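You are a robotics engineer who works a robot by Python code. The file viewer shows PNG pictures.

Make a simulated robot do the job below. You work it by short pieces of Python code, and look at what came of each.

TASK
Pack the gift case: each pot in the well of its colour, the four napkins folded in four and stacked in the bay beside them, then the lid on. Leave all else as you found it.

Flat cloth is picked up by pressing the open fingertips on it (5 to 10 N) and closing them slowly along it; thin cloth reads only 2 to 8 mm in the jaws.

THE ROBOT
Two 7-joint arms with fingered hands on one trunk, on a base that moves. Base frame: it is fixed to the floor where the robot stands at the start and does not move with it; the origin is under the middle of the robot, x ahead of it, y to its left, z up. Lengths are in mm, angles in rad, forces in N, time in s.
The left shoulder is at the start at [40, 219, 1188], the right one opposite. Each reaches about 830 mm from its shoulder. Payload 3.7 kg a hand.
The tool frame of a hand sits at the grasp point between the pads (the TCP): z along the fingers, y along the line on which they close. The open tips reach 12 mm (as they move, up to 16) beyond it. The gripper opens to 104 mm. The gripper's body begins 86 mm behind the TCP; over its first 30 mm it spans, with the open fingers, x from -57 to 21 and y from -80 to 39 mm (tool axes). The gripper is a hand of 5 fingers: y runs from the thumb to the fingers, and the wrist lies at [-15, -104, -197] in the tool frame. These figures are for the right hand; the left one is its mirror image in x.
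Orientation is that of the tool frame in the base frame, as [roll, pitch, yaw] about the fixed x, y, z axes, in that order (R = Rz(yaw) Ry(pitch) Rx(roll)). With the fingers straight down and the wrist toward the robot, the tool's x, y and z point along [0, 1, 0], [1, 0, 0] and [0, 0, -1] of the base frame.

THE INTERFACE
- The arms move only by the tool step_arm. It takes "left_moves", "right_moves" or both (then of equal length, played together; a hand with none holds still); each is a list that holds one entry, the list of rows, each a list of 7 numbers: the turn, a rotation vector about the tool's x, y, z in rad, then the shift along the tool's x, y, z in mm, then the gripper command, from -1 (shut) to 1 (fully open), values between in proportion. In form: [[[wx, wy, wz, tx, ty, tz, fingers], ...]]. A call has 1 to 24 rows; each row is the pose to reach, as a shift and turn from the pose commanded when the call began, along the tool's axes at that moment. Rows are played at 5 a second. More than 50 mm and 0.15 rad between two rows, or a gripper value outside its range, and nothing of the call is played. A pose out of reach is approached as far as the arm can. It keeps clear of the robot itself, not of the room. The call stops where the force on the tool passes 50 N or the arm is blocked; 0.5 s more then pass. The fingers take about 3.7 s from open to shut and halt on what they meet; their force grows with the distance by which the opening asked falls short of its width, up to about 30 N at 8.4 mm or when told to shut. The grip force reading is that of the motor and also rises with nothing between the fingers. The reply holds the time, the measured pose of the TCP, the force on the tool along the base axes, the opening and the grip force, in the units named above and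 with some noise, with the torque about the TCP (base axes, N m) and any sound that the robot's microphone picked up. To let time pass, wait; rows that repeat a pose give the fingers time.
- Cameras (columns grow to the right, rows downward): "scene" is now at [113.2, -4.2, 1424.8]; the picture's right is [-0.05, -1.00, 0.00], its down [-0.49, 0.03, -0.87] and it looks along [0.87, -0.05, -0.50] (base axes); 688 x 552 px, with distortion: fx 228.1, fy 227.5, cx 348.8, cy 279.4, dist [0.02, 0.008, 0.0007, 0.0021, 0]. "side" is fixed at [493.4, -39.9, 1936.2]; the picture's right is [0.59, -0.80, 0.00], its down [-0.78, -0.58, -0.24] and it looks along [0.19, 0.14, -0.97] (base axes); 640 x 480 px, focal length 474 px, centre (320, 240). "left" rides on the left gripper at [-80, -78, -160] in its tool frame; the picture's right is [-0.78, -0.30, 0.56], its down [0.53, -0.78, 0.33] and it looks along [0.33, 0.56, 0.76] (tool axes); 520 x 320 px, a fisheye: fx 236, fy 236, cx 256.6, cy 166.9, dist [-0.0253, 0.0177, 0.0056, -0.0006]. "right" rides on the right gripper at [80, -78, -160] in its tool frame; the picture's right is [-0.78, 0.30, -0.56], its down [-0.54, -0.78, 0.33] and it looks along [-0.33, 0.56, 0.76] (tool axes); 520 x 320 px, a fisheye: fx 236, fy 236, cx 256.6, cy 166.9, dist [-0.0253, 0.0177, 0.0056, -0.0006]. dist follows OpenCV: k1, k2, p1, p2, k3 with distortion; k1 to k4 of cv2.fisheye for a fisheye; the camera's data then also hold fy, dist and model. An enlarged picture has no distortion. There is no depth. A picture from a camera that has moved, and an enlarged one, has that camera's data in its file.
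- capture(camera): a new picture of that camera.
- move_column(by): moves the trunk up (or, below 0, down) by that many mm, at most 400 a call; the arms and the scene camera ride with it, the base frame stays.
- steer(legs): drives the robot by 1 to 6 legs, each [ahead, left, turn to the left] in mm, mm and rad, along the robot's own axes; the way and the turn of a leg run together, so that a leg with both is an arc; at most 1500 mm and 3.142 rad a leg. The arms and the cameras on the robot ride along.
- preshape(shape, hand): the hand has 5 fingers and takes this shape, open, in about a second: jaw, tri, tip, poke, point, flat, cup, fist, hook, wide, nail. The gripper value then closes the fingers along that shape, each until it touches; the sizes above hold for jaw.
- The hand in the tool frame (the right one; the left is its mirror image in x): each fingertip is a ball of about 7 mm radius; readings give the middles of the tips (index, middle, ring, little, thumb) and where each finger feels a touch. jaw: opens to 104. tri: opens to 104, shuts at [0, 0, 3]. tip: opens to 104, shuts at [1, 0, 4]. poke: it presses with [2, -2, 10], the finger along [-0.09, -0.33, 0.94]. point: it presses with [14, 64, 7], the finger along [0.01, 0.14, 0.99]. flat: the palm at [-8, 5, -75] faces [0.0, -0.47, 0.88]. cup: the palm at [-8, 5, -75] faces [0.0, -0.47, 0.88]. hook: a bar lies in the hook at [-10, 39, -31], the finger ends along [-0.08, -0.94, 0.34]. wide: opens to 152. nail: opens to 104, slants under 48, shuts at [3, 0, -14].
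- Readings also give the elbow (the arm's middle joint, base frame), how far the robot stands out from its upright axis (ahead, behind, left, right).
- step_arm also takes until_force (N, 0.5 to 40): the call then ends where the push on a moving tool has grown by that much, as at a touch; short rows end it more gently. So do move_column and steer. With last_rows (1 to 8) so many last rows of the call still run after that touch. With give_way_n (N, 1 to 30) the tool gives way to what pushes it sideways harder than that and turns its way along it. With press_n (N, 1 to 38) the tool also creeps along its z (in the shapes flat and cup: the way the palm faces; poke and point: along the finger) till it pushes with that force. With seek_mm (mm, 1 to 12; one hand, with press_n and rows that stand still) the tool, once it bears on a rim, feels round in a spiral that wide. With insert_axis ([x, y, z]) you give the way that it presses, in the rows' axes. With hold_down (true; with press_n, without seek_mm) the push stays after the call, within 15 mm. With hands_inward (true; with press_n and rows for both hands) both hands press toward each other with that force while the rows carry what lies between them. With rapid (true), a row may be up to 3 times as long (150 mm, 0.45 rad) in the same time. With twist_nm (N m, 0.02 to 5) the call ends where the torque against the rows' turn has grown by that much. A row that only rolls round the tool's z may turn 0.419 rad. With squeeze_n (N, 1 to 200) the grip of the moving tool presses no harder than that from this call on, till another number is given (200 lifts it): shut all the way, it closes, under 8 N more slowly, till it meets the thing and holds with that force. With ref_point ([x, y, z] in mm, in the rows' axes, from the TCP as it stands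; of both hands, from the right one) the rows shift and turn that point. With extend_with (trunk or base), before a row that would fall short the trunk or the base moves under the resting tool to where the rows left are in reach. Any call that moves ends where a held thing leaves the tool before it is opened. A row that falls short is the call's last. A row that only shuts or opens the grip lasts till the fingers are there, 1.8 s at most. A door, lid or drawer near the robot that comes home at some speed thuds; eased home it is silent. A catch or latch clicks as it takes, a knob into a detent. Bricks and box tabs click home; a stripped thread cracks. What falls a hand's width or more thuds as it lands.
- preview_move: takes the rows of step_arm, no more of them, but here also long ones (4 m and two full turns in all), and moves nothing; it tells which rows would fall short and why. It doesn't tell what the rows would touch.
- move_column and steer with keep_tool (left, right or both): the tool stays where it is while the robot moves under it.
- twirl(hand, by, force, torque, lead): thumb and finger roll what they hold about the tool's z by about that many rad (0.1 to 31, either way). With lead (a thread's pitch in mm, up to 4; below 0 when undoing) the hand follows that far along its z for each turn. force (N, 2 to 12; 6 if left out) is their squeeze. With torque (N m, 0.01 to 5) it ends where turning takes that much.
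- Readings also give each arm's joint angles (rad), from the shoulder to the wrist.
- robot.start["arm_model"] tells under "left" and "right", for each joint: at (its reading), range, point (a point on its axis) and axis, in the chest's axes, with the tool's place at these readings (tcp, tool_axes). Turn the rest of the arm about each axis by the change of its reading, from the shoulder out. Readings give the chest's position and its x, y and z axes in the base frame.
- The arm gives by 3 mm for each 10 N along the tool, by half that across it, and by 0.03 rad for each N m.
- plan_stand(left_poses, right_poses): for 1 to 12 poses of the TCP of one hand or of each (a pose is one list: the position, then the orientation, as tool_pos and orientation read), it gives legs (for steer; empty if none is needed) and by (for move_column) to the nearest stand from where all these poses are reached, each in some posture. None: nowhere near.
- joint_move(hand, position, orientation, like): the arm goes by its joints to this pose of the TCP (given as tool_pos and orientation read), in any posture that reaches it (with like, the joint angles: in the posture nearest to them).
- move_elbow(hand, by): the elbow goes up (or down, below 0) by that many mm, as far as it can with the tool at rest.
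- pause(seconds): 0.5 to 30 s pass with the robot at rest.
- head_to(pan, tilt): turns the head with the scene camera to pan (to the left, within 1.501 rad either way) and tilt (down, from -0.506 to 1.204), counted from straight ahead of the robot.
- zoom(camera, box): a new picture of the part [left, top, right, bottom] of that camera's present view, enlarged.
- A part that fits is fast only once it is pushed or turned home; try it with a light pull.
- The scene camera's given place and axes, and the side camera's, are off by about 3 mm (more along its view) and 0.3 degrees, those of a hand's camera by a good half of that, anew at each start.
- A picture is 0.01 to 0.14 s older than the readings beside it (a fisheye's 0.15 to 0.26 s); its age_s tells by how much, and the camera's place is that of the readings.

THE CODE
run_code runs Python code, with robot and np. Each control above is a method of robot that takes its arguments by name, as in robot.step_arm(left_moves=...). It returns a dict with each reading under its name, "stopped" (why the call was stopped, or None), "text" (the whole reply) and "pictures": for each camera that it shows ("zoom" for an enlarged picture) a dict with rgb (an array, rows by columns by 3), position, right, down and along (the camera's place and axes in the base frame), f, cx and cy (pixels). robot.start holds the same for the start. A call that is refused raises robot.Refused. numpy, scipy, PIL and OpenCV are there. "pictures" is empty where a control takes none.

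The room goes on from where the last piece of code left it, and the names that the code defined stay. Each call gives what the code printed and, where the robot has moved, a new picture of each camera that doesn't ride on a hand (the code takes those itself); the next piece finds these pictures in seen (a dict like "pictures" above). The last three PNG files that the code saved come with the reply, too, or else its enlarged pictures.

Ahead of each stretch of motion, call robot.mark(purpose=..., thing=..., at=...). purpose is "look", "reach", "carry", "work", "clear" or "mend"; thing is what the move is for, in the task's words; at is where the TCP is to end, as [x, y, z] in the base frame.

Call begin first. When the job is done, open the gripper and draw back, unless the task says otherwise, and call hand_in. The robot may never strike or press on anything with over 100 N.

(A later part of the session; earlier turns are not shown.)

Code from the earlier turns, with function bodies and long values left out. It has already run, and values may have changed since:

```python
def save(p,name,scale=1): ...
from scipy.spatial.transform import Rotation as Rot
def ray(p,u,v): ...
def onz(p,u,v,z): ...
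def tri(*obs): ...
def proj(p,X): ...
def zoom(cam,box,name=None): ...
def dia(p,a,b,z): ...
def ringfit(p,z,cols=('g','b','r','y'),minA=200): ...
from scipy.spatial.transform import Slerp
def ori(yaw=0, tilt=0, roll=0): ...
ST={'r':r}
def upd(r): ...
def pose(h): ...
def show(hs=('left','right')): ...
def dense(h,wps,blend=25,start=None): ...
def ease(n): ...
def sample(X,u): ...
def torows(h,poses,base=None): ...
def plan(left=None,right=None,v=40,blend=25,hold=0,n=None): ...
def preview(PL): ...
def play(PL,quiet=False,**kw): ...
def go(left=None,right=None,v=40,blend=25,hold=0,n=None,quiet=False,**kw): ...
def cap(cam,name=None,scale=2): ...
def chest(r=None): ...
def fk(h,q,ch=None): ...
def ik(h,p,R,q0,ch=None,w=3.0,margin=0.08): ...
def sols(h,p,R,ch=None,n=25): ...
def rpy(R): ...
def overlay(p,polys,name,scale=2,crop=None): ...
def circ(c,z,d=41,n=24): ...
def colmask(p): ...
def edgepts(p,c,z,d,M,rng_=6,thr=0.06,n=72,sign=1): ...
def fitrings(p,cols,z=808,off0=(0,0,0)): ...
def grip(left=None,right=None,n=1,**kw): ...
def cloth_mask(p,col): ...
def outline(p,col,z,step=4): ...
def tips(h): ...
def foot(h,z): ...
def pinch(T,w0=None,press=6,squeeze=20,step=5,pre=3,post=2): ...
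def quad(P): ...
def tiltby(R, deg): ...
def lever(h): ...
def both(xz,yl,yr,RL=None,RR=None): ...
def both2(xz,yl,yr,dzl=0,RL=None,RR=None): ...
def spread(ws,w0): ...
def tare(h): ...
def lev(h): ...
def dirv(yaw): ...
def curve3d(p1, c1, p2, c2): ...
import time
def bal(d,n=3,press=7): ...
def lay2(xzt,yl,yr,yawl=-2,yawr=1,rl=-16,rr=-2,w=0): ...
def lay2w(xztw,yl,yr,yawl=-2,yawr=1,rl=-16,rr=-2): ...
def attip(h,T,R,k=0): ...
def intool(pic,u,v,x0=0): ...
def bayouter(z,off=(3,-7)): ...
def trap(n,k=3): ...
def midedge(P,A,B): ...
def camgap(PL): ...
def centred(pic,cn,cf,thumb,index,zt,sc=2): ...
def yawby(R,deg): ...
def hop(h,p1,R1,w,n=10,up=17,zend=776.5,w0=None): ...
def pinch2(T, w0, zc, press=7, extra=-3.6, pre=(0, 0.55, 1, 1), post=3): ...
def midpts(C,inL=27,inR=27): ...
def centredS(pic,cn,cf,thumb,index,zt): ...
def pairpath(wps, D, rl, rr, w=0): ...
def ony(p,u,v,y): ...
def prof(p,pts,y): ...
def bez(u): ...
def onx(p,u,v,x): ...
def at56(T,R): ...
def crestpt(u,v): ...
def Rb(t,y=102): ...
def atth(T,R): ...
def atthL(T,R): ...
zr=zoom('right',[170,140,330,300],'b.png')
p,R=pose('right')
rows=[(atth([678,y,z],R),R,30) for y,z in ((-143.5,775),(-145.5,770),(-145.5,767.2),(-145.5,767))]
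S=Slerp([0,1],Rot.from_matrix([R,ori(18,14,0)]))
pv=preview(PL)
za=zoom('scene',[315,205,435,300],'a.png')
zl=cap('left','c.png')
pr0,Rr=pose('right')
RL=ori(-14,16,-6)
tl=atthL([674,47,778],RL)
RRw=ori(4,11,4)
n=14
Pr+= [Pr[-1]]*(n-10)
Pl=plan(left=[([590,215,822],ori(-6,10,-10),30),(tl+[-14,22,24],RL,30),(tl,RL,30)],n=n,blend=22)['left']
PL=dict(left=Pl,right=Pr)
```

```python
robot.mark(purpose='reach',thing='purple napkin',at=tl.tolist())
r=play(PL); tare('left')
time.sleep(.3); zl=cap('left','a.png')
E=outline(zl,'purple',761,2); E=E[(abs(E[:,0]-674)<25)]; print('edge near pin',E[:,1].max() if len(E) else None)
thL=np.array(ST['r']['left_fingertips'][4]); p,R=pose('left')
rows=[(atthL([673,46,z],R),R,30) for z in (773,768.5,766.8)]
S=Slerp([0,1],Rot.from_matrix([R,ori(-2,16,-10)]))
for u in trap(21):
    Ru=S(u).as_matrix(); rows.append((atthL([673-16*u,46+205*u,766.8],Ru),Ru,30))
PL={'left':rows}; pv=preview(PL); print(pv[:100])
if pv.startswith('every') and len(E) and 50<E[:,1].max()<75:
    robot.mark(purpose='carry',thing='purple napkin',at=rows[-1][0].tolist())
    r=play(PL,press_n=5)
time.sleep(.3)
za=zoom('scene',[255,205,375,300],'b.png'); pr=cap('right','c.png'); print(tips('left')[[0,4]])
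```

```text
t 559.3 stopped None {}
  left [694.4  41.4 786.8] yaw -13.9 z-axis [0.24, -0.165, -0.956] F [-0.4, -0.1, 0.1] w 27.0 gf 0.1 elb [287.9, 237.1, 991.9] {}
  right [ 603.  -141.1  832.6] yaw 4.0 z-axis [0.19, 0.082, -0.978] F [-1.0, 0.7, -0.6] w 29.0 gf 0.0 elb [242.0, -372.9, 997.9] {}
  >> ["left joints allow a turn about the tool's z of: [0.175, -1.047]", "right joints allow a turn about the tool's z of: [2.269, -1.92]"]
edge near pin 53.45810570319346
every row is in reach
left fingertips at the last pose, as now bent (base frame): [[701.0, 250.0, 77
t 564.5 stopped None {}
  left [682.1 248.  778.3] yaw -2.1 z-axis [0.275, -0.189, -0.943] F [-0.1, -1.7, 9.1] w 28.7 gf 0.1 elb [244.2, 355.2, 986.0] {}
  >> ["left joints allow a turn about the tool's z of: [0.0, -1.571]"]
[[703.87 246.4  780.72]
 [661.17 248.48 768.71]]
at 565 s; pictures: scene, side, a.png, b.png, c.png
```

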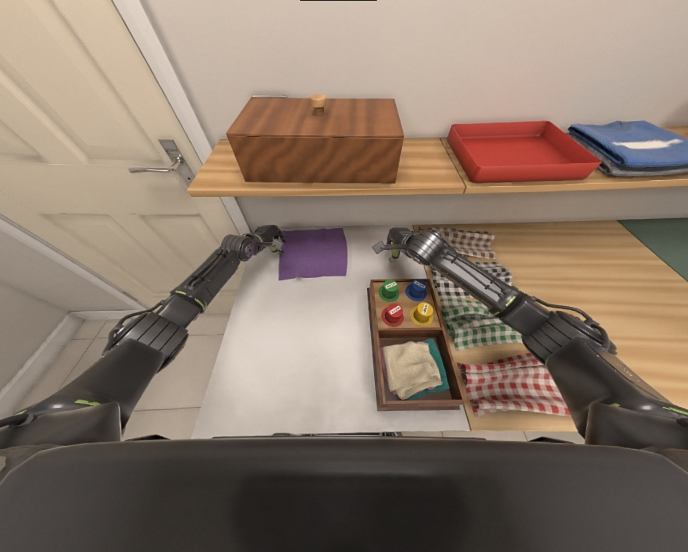

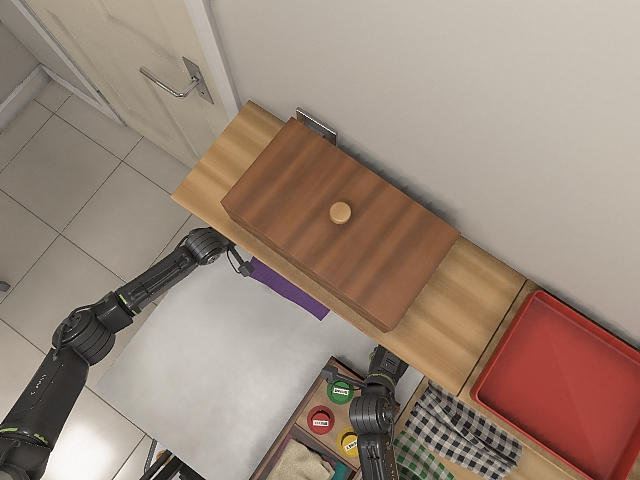

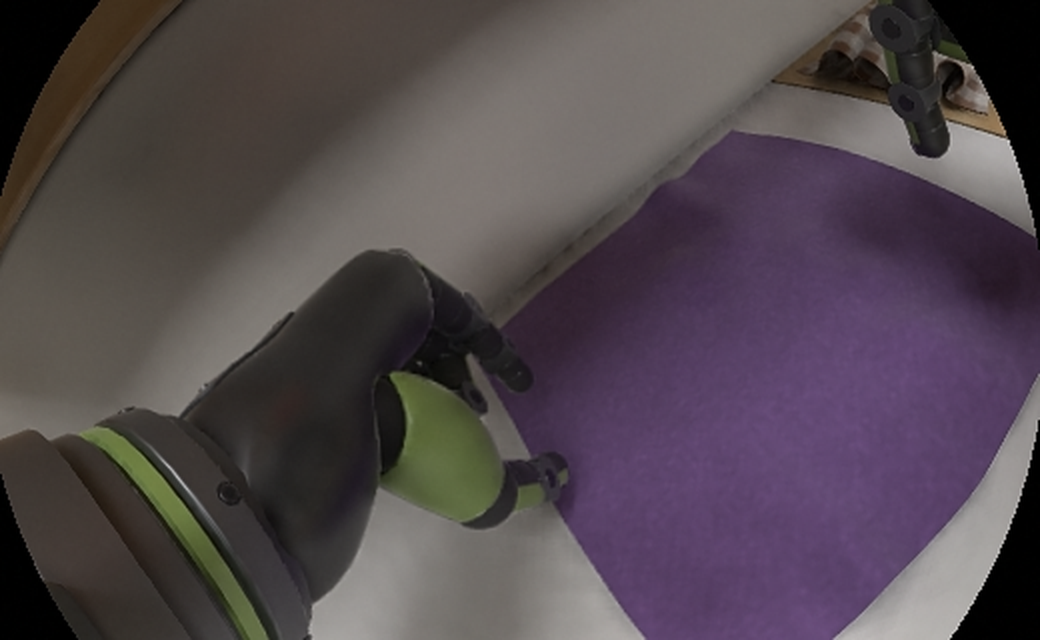

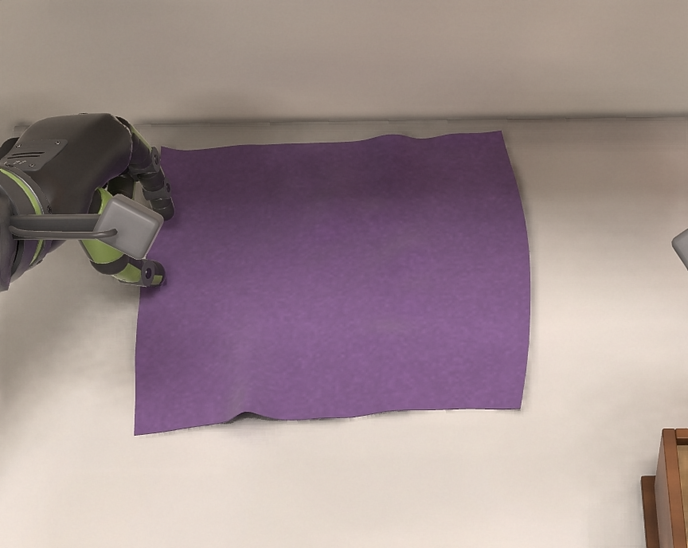

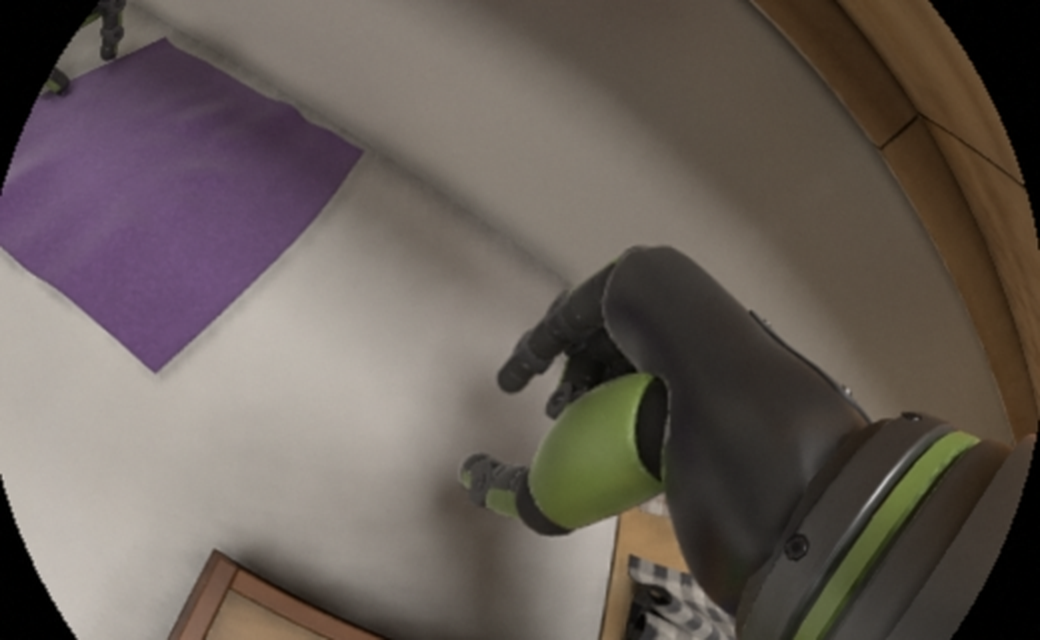

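```python
C={n:onz(za,u,v,756.5) for n,(u,v) in dict(nl=(134,435),nr=(521,409),fr=(501,131),fl=(161,147)).items()}; print({k:v.round(1).tolist() for k,v in C.items()})
print('right cam NR',onz(pr,157/2,373/2,761.5),'FR',onz(pr,363/2,151/2,761.5),'FL',onz(pr,165/2,38/2,761.5))
e=(C['nl']-C['nr']); e/=np.linalg.norm(e); nrm=np.array([e[1],-e[0],0])
pinL=C['nl']-22*e+13*nrm+[-2,-2,0]; pinR=C['nr']+22*e+13*nrm+[-2,-9,0]; print(pinL,pinR)
pl0,Rl=pose('left'); pr0,Rr=pose('right')
RL=ori(-3,11,-9); RR=ori(0,11,7)
thL=np.array([-0.4,-22.8,3.1]); th=np.array([0.4,-22.8,3.1])
tl=atthL(np.r_[pinL[:2],778],RL); tr_=atth(np.r_[pinR[:2],776],RR)
PL=plan(left=[(pl0+[-4,0,20],Rl,30),(tl+[14,3,18],RL,30),(tl,RL,30)],right=[([598,-20,826],RR,30),(tr_+[2,-12,20],RR,30),(tr_,RR,30)],v=28,blend=15)
pv=preview(PL); print(len(PL['left']),camgap(PL),pv)
```

```text
{'nl': [542.7, 239.8, 756.5], 'nr': [562.2, 10.5, 756.5], 'fr': [807.5, 26.9, 756.5], 'fl': [790.7, 265.7, 756.5]}
right cam NR [562.19   3.55 761.5 ] FR [802.1   18.73 761.5 ] FL [782.51 249.02 761.5 ]
[555.52 216.96 756.5 ] [571.25  24.56 756.5 ]
9 [285. 263. 230. 196. 163. 131. 104.  92.  87.] every row is in reach
left fingertips at the last pose, as now bent (base frame): [[597.0, 218.0, 779.0], [565.0, 237.0, 823.0], [561.0, 254.0, 827.0], [559.0, 266.0, 832.0], [553.0, 221.0, 772.0]]
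right fingertips at the last pose, as now bent (base frame): [[615.0, 24.0, 783.0], [581.0, 9.0, 828.0], [576.0, -8.0, 832.0], [574.0, -20.0, 838.0], [571.0, 24.0, 776.0]]
at 565 s; pictures: scene, side
```

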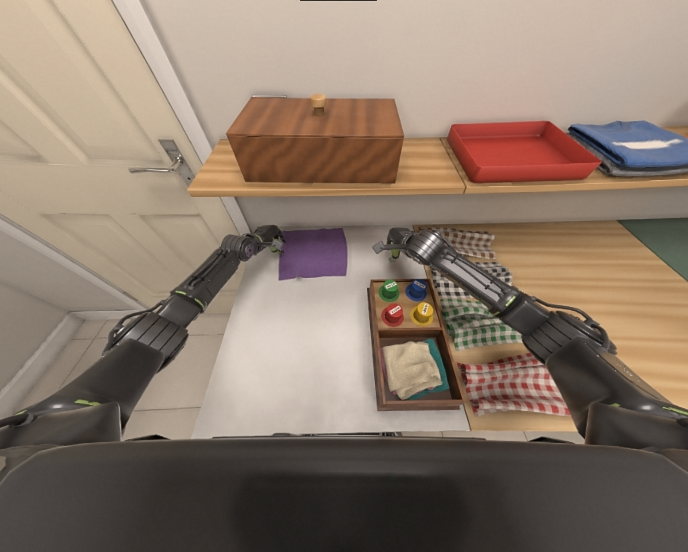

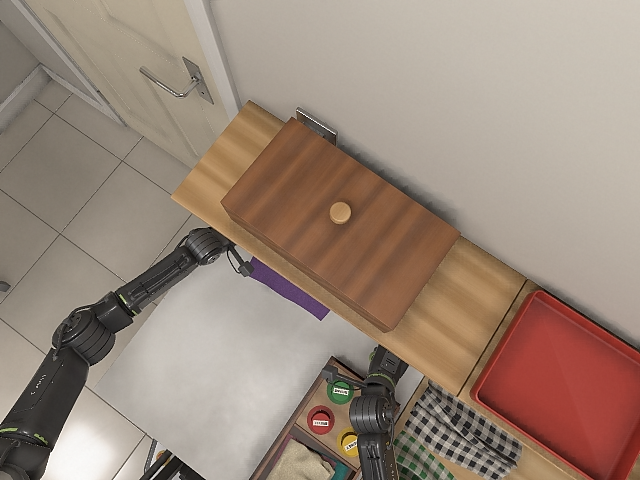

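```python
robot.mark(purpose='reach',thing='purple napkin',at=tl.tolist())
r=play(PL); tare('left'); tare('right')
Tl=tips('left')[4]; Tr=tips('right')[4]; print(Tl,Tr)
pl0,Rl=pose('left'); pr0,Rr=pose('right')
dl=np.r_[pinL[:2]-Tl[:2],0]; dr=np.r_[pinR[:2]-Tr[:2],0]
L=[];Rw=[]
for u in (0.65,1,1):
    L.append((pl0+dl+[0,0,(766.8-Tl[2])*u],Rl,30)); Rw.append((pr0+dr+[0,0,(767.2-Tr[2])*u],Rr,30))
eL=np.array([322,237.]); eR=np.array([322,37.5])
for u in trap(21):
    L.append((L[2][0]+np.r_[(eL-pinL[:2])*u,0],Rl,30)); Rw.append((Rw[2][0]+np.r_[(eR-pinR[:2])*u,-0.8*u],Rr,30))
PL=dict(left=L,right=Rw); pv=preview(PL); print(camgap(PL).min(),pv[:30])
if pv.startswith('every'):
    robot.mark(purpose='carry',thing='purple napkin',at=L[-1][0].tolist())
    r=play(PL,press_n=4.5)
time.sleep(.3)
z2=zoom('scene',[240,255,370,360],'a.png'); zl=cap('left','b.png'); zs=zoom('side',[160,250,340,430],'c.png')
```

```text
t 567.4 stopped None {}
  left [575.1 220.1 779.2] yaw -3.1 z-axis [0.172, -0.163, -0.972] F [-0.3, 0.0, 0.2] w 29.9 gf 0.1 elb [170.9, 394.1, 959.1] {}
  right [592.9  23.4 782.7] yaw 0.3 z-axis [0.184, 0.12, -0.976] F [-1.4, 0.7, -0.4] w 29.0 gf 0.0 elb [265.1, -242.0, 965.9] {}
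  >> ["left joints allow a turn about the tool's z of: [1.92, -2.618]", "right joints allow a turn about the tool's z of: [1.047, -0.873]"]
[553.58 221.51 772.08] [570.31  23.41 775.67]
85.0 every row is in reach
left fin
t 572.7 stopped None {}
  left [344.6 234.2 775. ] yaw -3.3 z-axis [0.178, -0.162, -0.971] F [1.4, 0.3, 9.1] w 29.3 gf 0.1 elb [-22.9, 460.1, 992.0] {}
  right [346.1  40.5 775.3] yaw -0.1 z-axis [0.192, 0.126, -0.973] F [1.2, 0.3, 9.6] w 31.6 gf 0.0 elb [128.1, -276.9, 889.9] {}
  >> ["left joints allow a turn about the tool's z of: [0.698, -1.92]", "right joints allow a turn about the tool's z of: [0.873, -1.92]"]
at 573 s; pictures: scene, side, a.png, b.png, c.png
```

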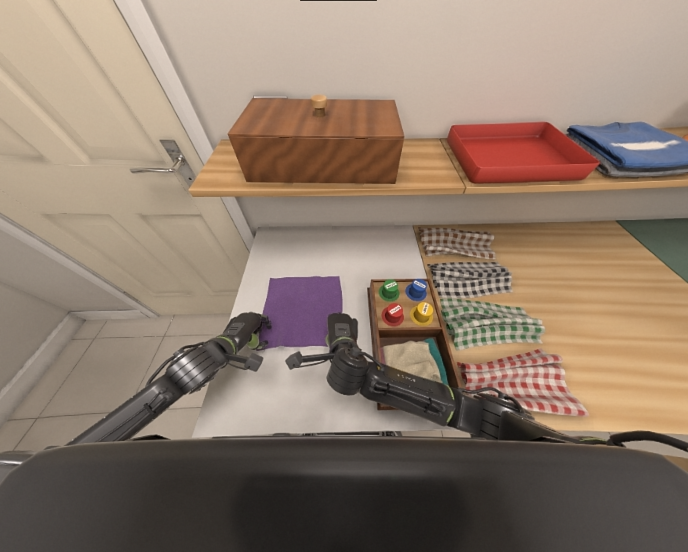

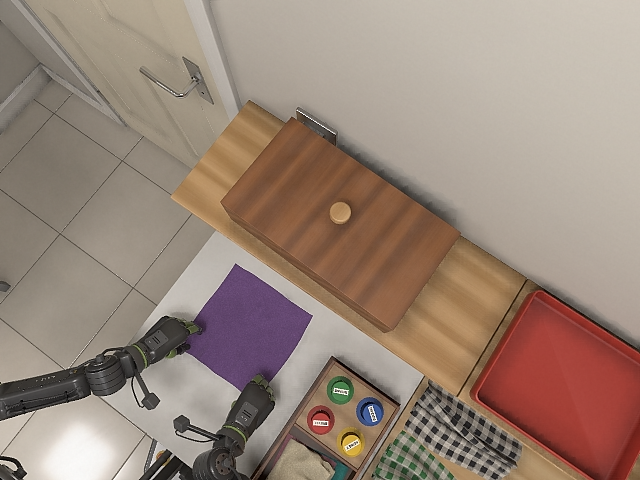

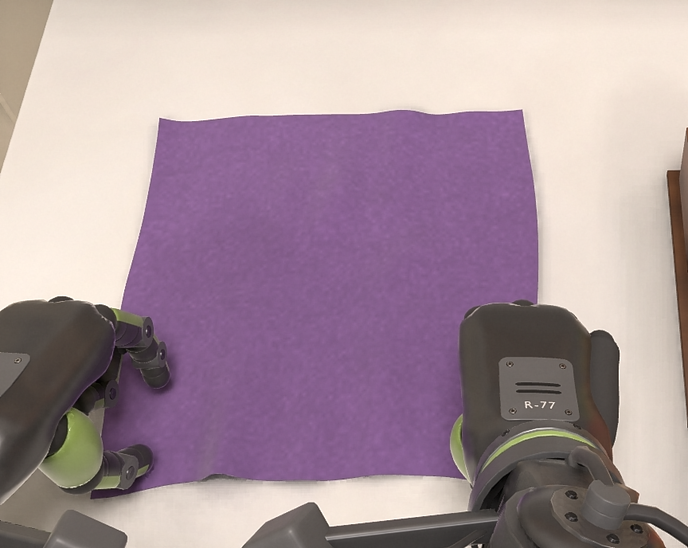

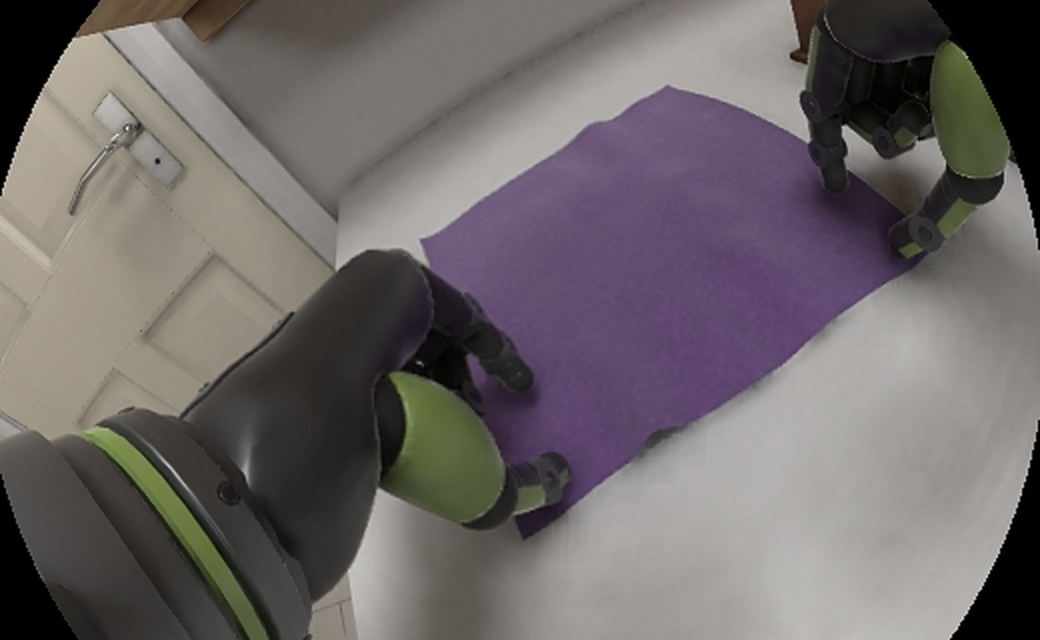

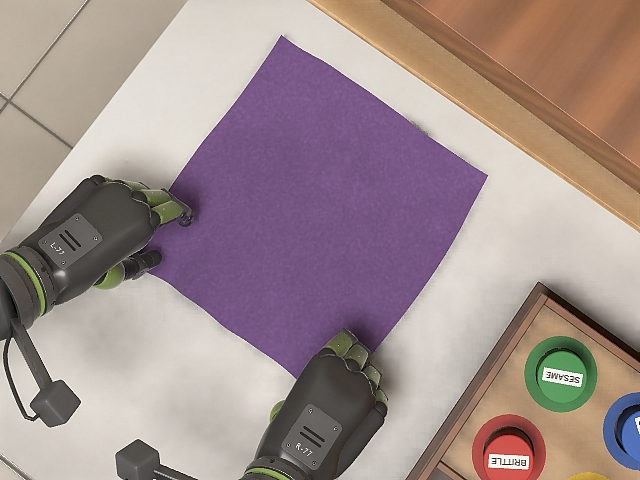

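```python
for n,(u,v) in dict(FL=(159,118),FR=(522,110),NL=(91,498),nR=(462,478),lm=(128,275),rm=(538,270),rm2=(538,298)).items(): print('scene',n,onz(z2,u,v,756.5).round(1))
for n,(u,v) in dict(NL=(523,540),FL=(421,239),FR=(668,86),NR=(927,255),rm=(790,128)).items(): print('left',n,onz(zl,u/2,v/2,760.5).round(1))
pr=cap('right','a.png')
E=outline(pr,'purple',761,2)
for x in (400,430,460): 
    s=E[abs(E[:,0]-x)<6]; print(x,np.sort(s[:,1]).round(0)[[0,-1]] if len(s) else None)
print('right cam x-range by y',[(y,E[abs(E[:,1]-y)<6][:,0].min().round(1),E[abs(E[:,1]-y)<6][:,0].max().round(1)) for y in (50,70,100,200,230)])
print(tips('left')[4],tips('right')[4])
```

```text
scene FL [554.7 274.  756.5]
scene FR [561.8  34.7 756.5]
scene NL [302.5 259.  756.5]
scene nR [313.8  60.7 756.5]
scene lm [437.6 268.8 756.5]
scene rm [441.6  21.9 756.5]
scene rm2 [422.7  21.6 756.5]
left NL [302.6 255.6 760.5]
left FL [548.6 268.6 760.5]
left FR [549.7  41.7 760.5]
left NR [312.6  43.1 760.5]
left rm [431.7  23.8 760.5]
400 [ 18. 243.]
430 [ 27. 255.]
460 [ 19. 255.]
right cam x-range by y [(50, np.float64(313.3), np.float64(558.5)), (70, np.float64(316.3), np.float64(557.3)), (100, np.float64(316.3), np.float64(563.0)), (200, np.float64(312.1), np.float64(546.5)), (230, np.float64(306.2), np.float64(542.3))]
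[322.19 235.73 766.82] [323.56  40.69 768.11]
at 573 s; pictures: a.png
```

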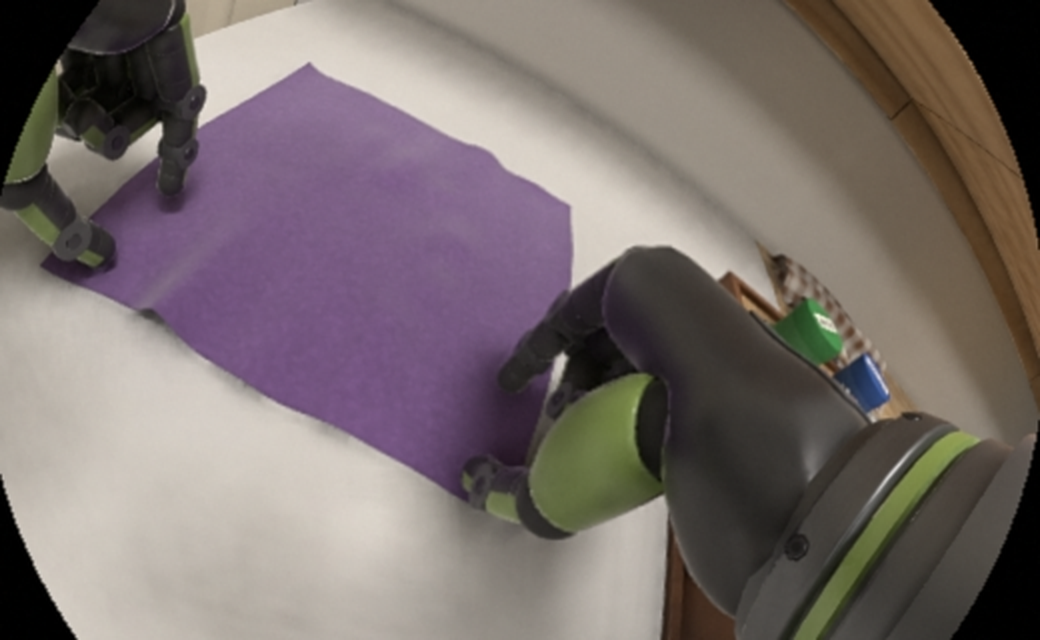

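```python
RL=tiltby(ori(3,0,-7),-0.35); RR=tiltby(ori(3,0,8),-0.28)
pl0,Rl=pose('left'); pr0,Rr=pose('right'); W=49
PL=plan(left=[(pl0+[3,0,20],Rl,30),([415,238,799],RL,W),([426.5,238,790],RL,W),([426.5,238,779.5],RL,W)],right=[(pr0+[3,0,20],Rr,30),([424,44,799],RR,W),([436,44,790],RR,W),([436,44,779.5],RR,W)],v=20,blend=12)
pv=preview(PL); print(len(PL['left']),camgap(PL).min(),pv[:30])
if pv.startswith('every'):
    robot.mark(purpose='reach',thing='purple napkin',at=[426.5,238,769])
    r=play(PL); tare('left'); tare('right')
    tg=dict(left=[426.5,238],right=[436,44])
    PL={h:[(np.r_[tg[h],z],pose(h)[1],W) for z in (772,769.3,768.5,768.5,768.5)] for h in ('left','right')}
    r=play(PL,press_n=6.5); print(lev('left'),lev('right'))
time.sleep(.3)
z2=zoom('scene',[240,255,370,360],'a.png'); zl=cap('left','b.png'); pr=cap('right','c.png')
print(tips('left')[[0,4]],tips('right')[[0,4]])
```

```text
8 77.0 every row is in reach
left fin
t 574.8 stopped None {}
  left [425.6 238.9 773.3] yaw 2.8 z-axis [-0.006, -0.124, -0.992] F [-0.1, -0.2, -0.1] w 47.6 gf 0.1 elb [77.0, 433.7, 959.1] {}
  right [435.1  43.2 773. ] yaw 3.0 z-axis [-0.017, 0.133, -0.991] F [-0.8, 0.5, -0.1] w 47.3 gf 0.1 elb [193.1, -255.8, 914.1] {}
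  >> ["left joints allow a turn about the tool's z of: [3.665, -1.571]", "right joints allow a turn about the tool's z of: [0.698, -3.665]"]
t 576.3 stopped None {}
  left [427.6 236.9 770.6] yaw 2.7 z-axis [0.002, -0.126, -0.992] F [-1.1, 0.5, 8.5] w 48.7 gf 0.2 elb [77.0, 432.1, 955.9] {'left_touch': [None, None, None, None, [6.4, -35.4, 10.9]]}
  right [436.8  44.  770.4] yaw 3.0 z-axis [-0.009, 0.135, -0.991] F [-1.1, -0.3, 5.8] w 48.7 gf 0.1 elb [192.1, -255.0, 913.2] {'right_touch': [None, None, None, None, [-5.2, -34.9, 10.8]]}
  >> ["left joints allow a turn about the tool's z of: [3.665, -1.571]", "right joints allow a turn about the tool's z of: [0.698, -3.665]"]
(8.4, -11.0) (7.4, 23.9)
[[458.56 238.17 766.68]
 [394.44 234.97 767.74]] [[466.77  45.24 766.88]
 [404.33  42.43 767.24]]
at 576 s; pictures: scene, side, a.png, b.png, c.png
```

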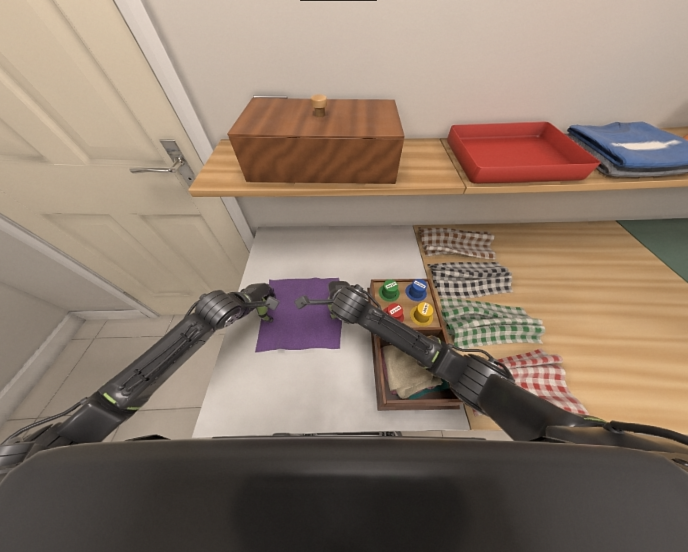

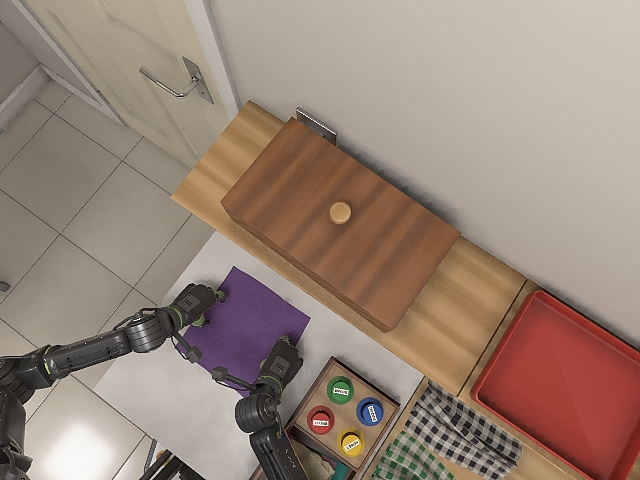

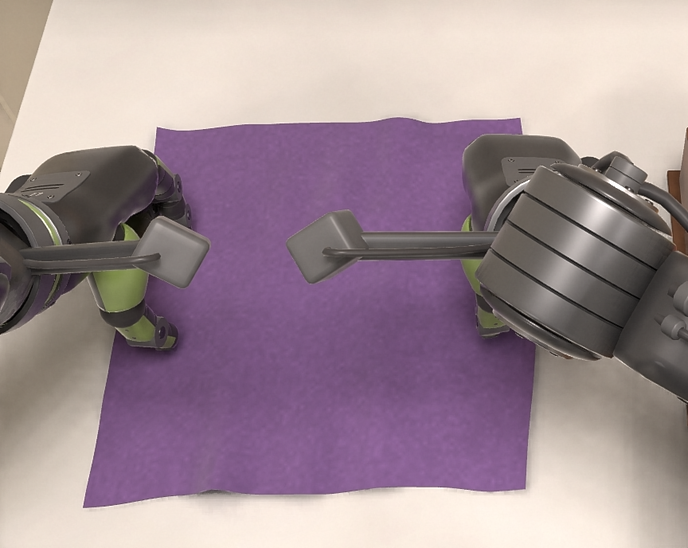

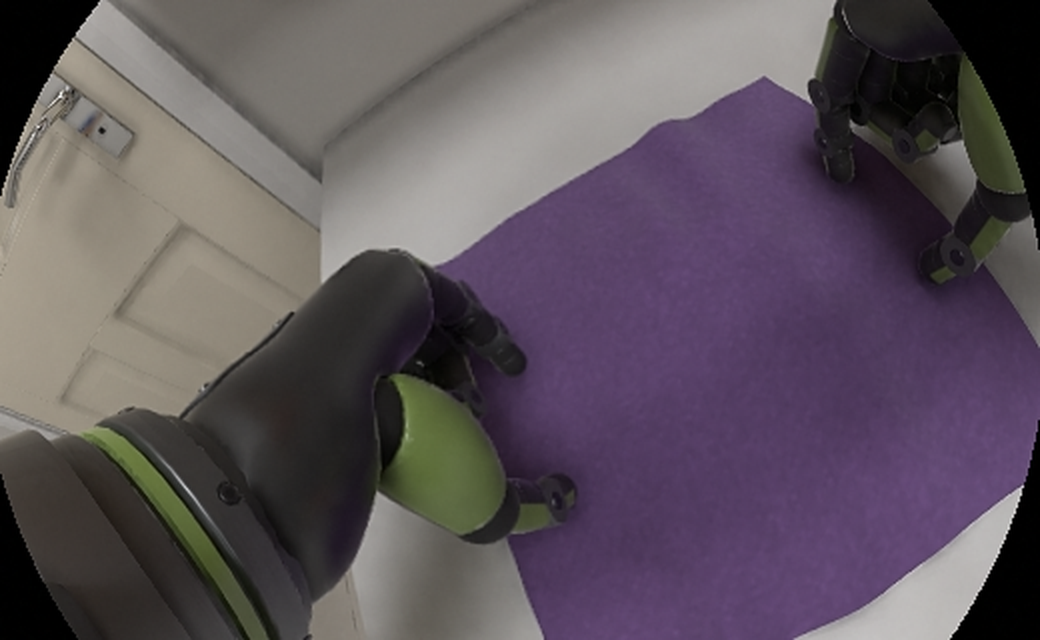

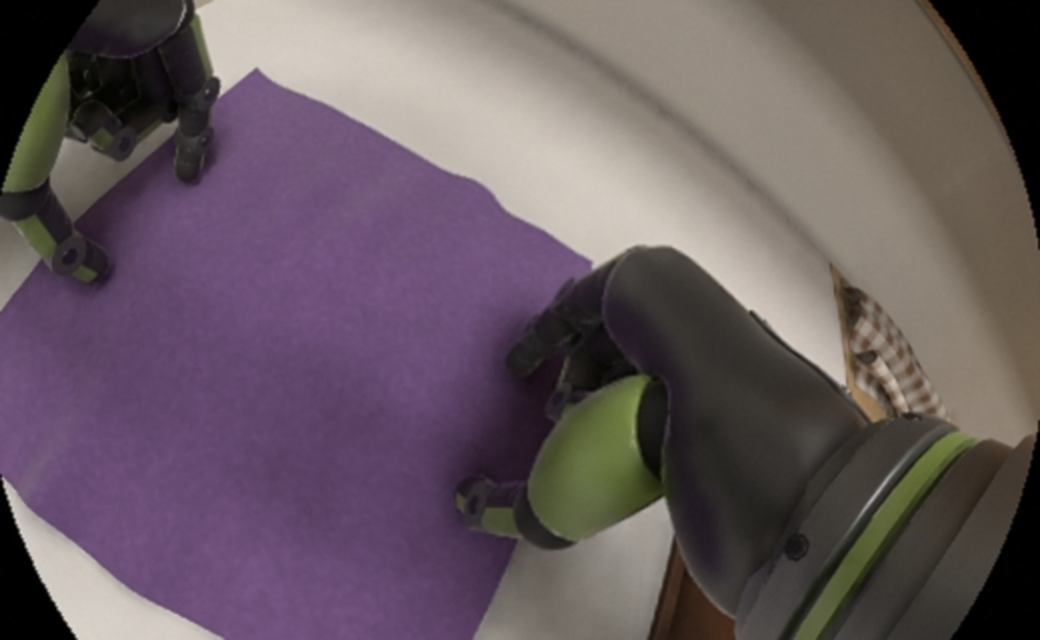

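```python
Cn={n:onz(z2,u,v,756.5) for n,(u,v) in dict(FL=(157,127),FR=(520,118),NL=(83,507),NR=(526,489)).items()}; print({k:v.round(1).tolist() for k,v in Cn.items()})
for nm,pp in (('left',zl),('right',pr)):
    E=outline(pp,'purple',761,2); print(nm,[(y,E[abs(E[:,1]-y)<6][:,0].min().round(1),E[abs(E[:,1]-y)<6][:,0].max().round(1)) for y in (50,70,200,230) if (abs(E[:,1]-y)<6).any()])
print('thumb L in scene',onz(z2,168,343,763))
```

```text
{'FL': [547.7, 273.6, 756.5], 'FR': [555.5, 35.7, 756.5], 'NL': [298.1, 262.0, 756.5], 'NR': [308.2, 25.8, 756.5]}
left [(50, np.float64(319.4), np.float64(550.2)), (70, np.float64(312.1), np.float64(549.5)), (200, np.float64(321.1), np.float64(544.4)), (230, np.float64(332.3), np.float64(542.0))]
right [(50, np.float64(336.1), np.float64(553.0)), (70, np.float64(326.2), np.float64(552.3)), (200, np.float64(307.3), np.float64(546.2)), (230, np.float64(329.5), np.float64(542.6))]
thumb L in scene [390.36 233.21 763.  ]
at 576 s; pictures: none, as the robot has not moved
```

```python
pl0,Rl=pose('left'); pr0,Rr=pose('right')
Rl2=tiltby(Rl,-0.18); Rr2=tiltby(Rr,0.36)
PL={'left':[(pl0,Rl2,W)]*2+[(pl0,Rl2,0)]*14,'right':[(pr0,Rr2,W)]*2+[(pr0,Rr2,0)]*14}
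robot.mark(purpose='work',thing='purple napkin',at=pl0.tolist())
r=play(PL,press_n=7,squeeze_n=12); print(lev('left'),lev('right'))
time.sleep(.6)
z2=zoom('scene',[240,255,370,360],'a.png'); pr=cap('right','b.png'); pl_=cap('left','c.png')
print(ST['r']['left_fingertips'],ST['r']['right_fingertips'])
```

```text
t 580.0 stopped None {}
  left [427.  237.3 771.2] yaw 3.3 z-axis [-0.003, -0.126, -0.992] F [0.1, -0.1, 6.9] w 0.0 gf 11.6 elb [77.9, 431.1, 956.0] {}
  right [434.9  44.7 769.8] yaw 3.1 z-axis [-0.013, 0.139, -0.99] F [-3.0, 0.6, 7.2] w 1.7 gf 12.1 elb [190.9, -255.0, 913.0] {'right_touch': [None, None, None, None, [-5.6, -20.7, 11.4]]}
  >> ["left joints allow a turn about the tool's z of: [3.665, -1.571]", "right joints allow a turn about the tool's z of: [0.698, -3.665]"]
(7.1, -0.4) (7.1, -15.5)
[[-0.6, 5.2, 5.6], [9.4, -3.5, -55.3], [23.9, -7.2, -62.9], [35.9, -6.8, -68.3], [-0.7, -7.3, 2.8]] [[3.6, -4.4, 0.9], [-8.0, -2.9, -53.8], [-23.7, -8.1, -60.7], [-36.5, -7.4, -66.9], [-0.6, -18.1, 2.1]]
at 580 s; pictures: scene, side, a.png, b.png, c.png
```

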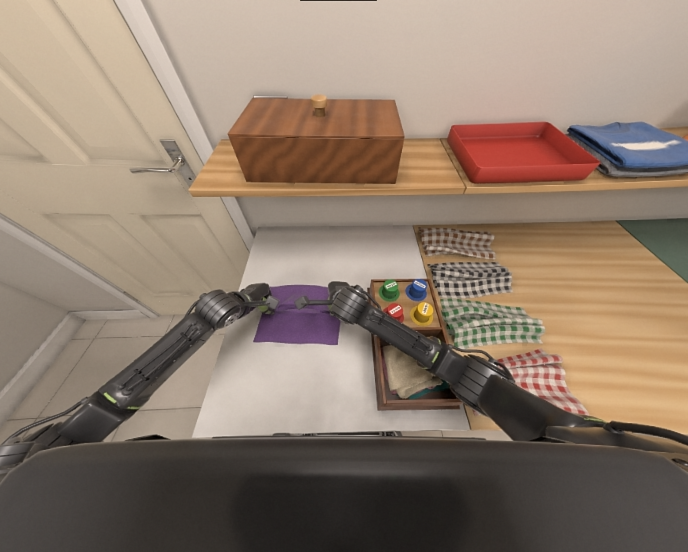

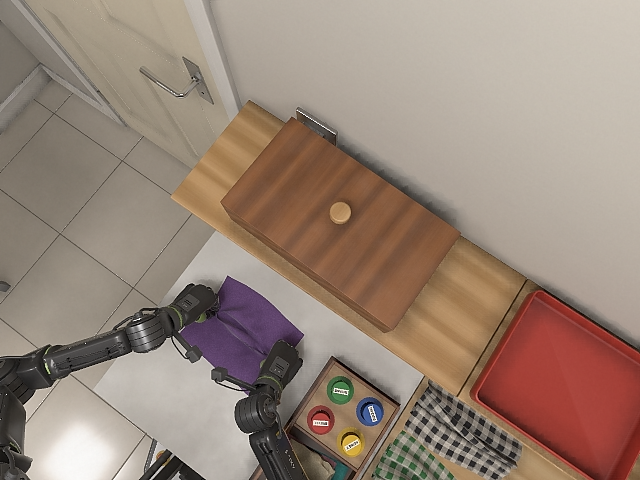

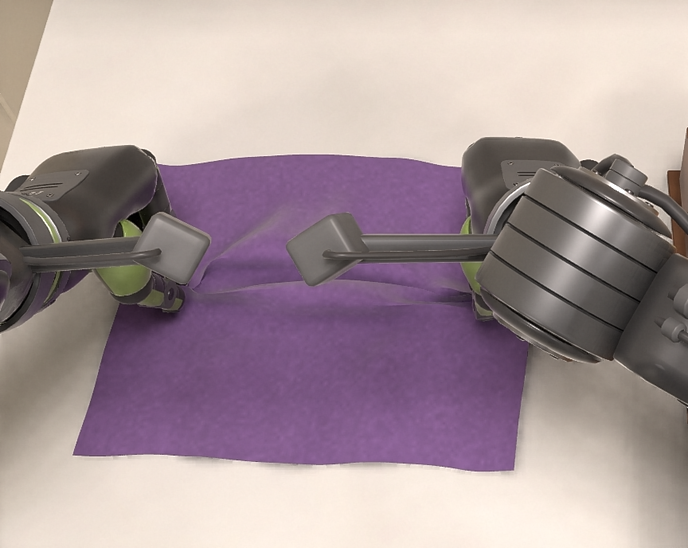

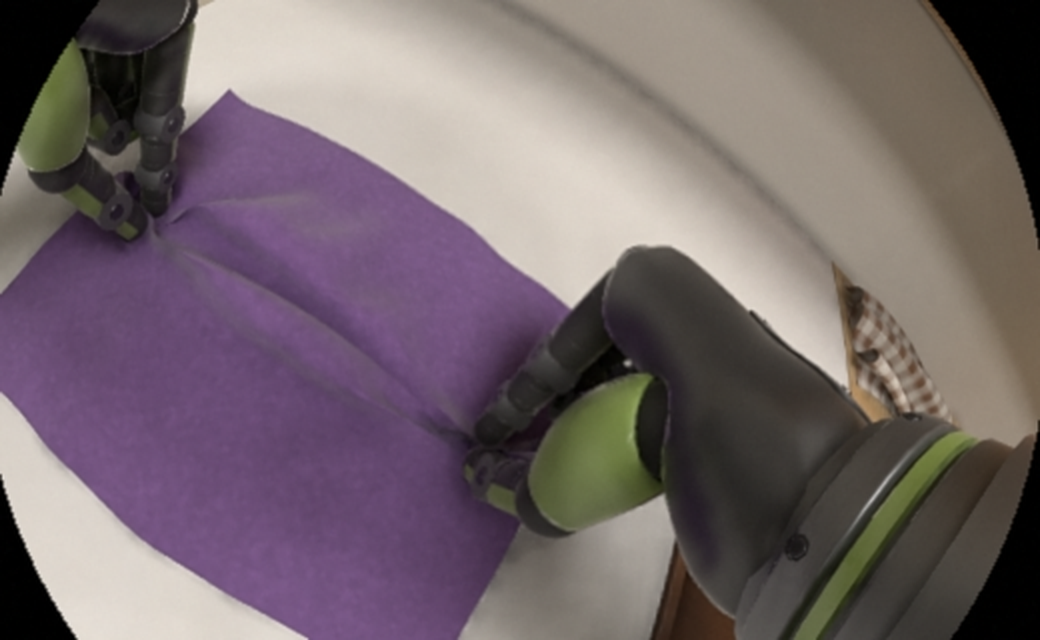

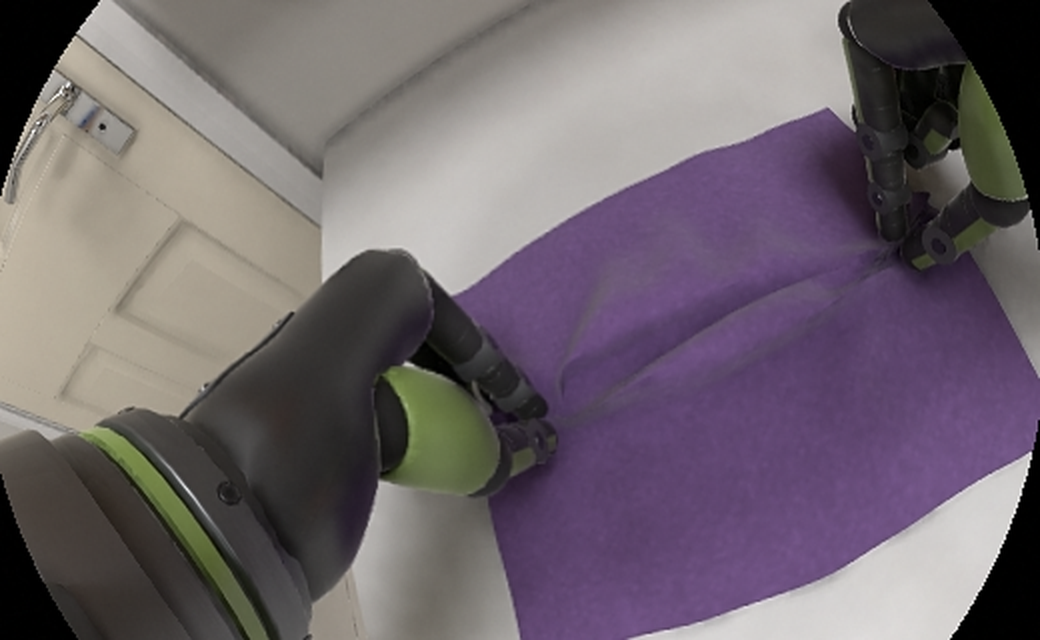

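```python
PL={h:[(pose(h)[0]+[0,0,dz],pose(h)[1],0) for dz in (3,7,13,20,28,35,39)] for h in ('left','right')}
r=play(PL,squeeze_n=12)
time.sleep(.4)
print(ST['r']['left_fingertips'],ST['r']['right_fingertips'])
z2=zoom('scene',[240,255,370,360],'a.png'); pr=cap('right','b.png'); pl_=cap('left','c.png')
```

```text
t 581.8 stopped None {}
  left [426.6 237.7 805.3] yaw 3.3 z-axis [-0.01, -0.126, -0.992] F [-0.2, -0.1, 0.2] w 0.0 gf 12.1 elb [85.0, 438.9, 965.0] {}
  right [435.8  44.7 804.4] yaw 3.0 z-axis [-0.011, 0.135, -0.991] F [-0.7, 0.5, -0.3] w 1.4 gf 4.8 elb [199.9, -252.1, 917.1] {}
  >> ["left joints allow a turn about the tool's z of: [3.84, -1.047]", "right joints allow a turn about the tool's z of: [0.698, -3.84]"]
[[-0.6, 5.2, 5.6], [8.9, -1.8, -58.6], [25.1, -4.3, -65.9], [37.3, -5.0, -70.1], [-0.7, -7.3, 2.8]] [[3.6, -4.4, 0.9], [-8.9, -2.3, -57.8], [-25.4, -4.5, -65.2], [-37.7, -5.8, -70.2], [0.5, -18.6, 2.9]]
at 583 s; pictures: scene, side, a.png, b.png, c.png
```

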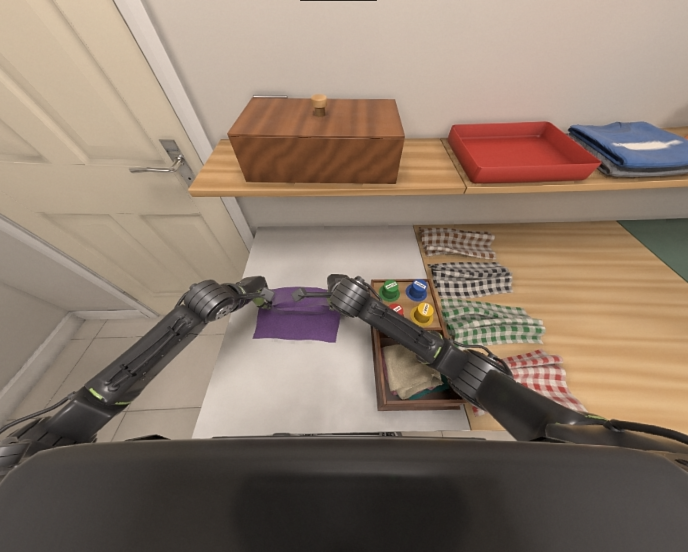

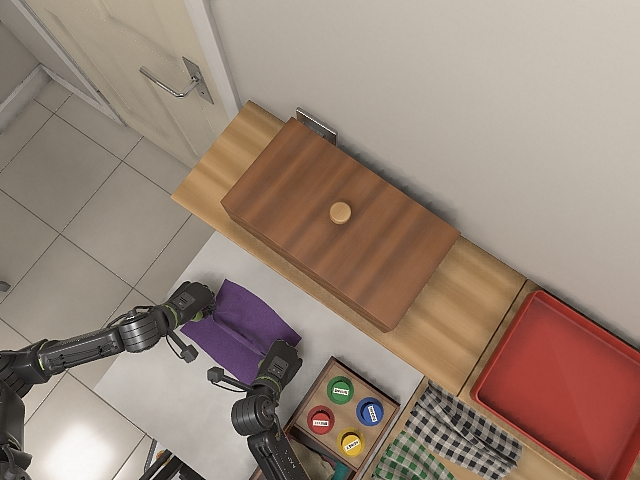

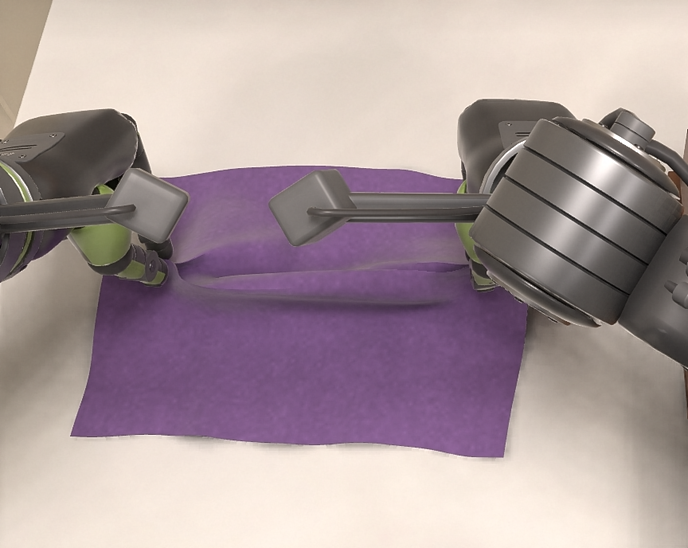

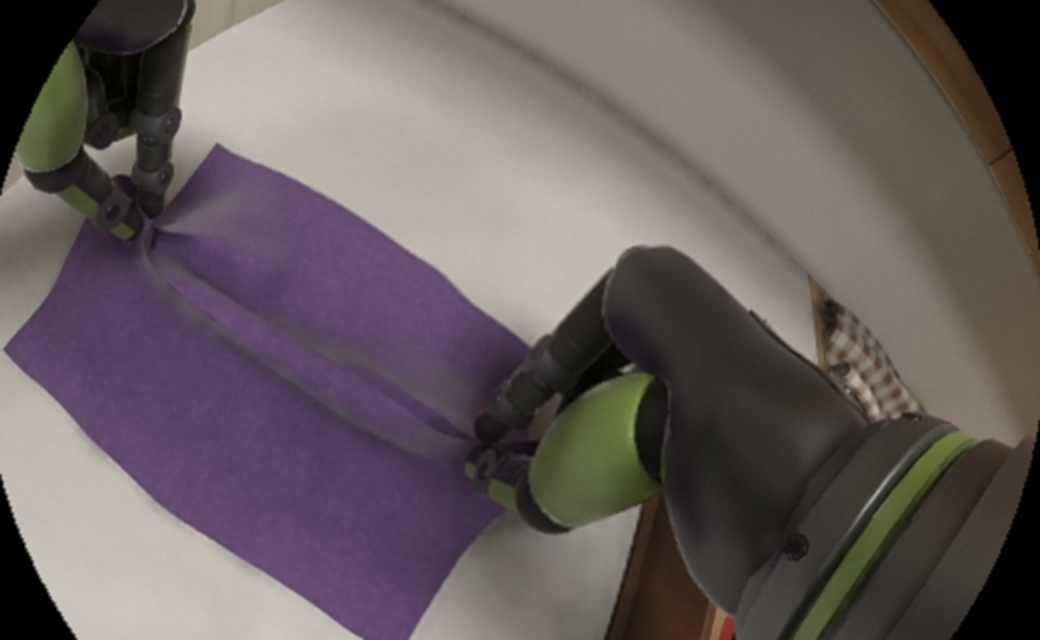

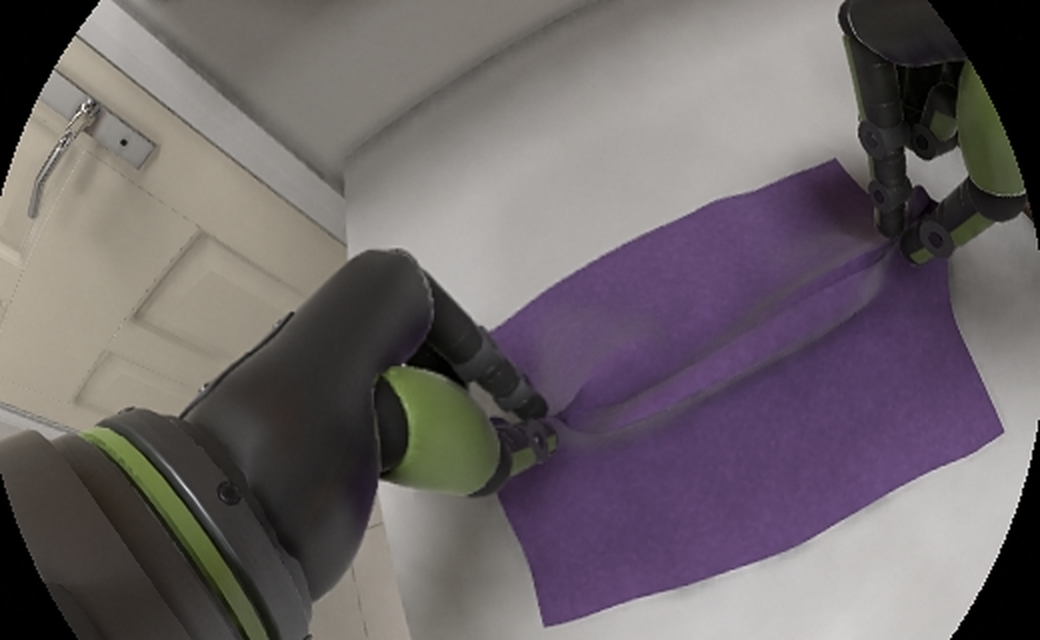

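```python
pl0,Rl=pose('left'); pr0,Rr=pose('right'); rel=pr0-pl0; rel[2]=0; print(rel)
def both(wps):
    return dict(left=[(np.array([x,y,z],float),ori(2,t,-7.5),0) for x,y,z,t in wps],right=[(np.array([x,y,z+t*0.17])+rel+[0,0.5,0],ori(2,t,8),0) for x,y,z,t in wps])
PL=plan(**both([(420,237,845,0),(404,236,880,-1),(378,235,900,-3)]),v=12,blend=18); pv=preview(PL); print(len(PL['left']),camgap(PL).min(),pv[:30])
robot.mark(purpose='work',thing='purple napkin',at=[378,235,900])
r=play(PL,squeeze_n=13)
time.sleep(.4)
z2=zoom('scene',[235,270,370,370],'a.png'); pr=cap('right','b.png'); zs=zoom('side',[150,270,300,420],'c.png')
```

```text
[   9.2 -193.     0. ]
12 76.0 every row is in reach
left fin
t 585.7 stopped None {}
  left [378.4 235.1 900.5] yaw 1.7 z-axis [-0.048, -0.128, -0.991] F [0.0, -0.1, 0.0] w 0.0 gf 13.1 elb [91.9, 470.1, 1000.2] {}
  right [387.5  41.4 899.5] yaw 2.3 z-axis [-0.055, 0.135, -0.989] F [-1.1, 1.2, -0.6] w 1.7 gf 6.0 elb [237.0, -246.0, 940.1] {}
  >> ["left joints allow a turn about the tool's z of: [4.014, -1.745]", "right joints allow a turn about the tool's z of: [0.175, -4.363]"]
at 586 s; pictures: scene, side, a.png, b.png, c.png
```

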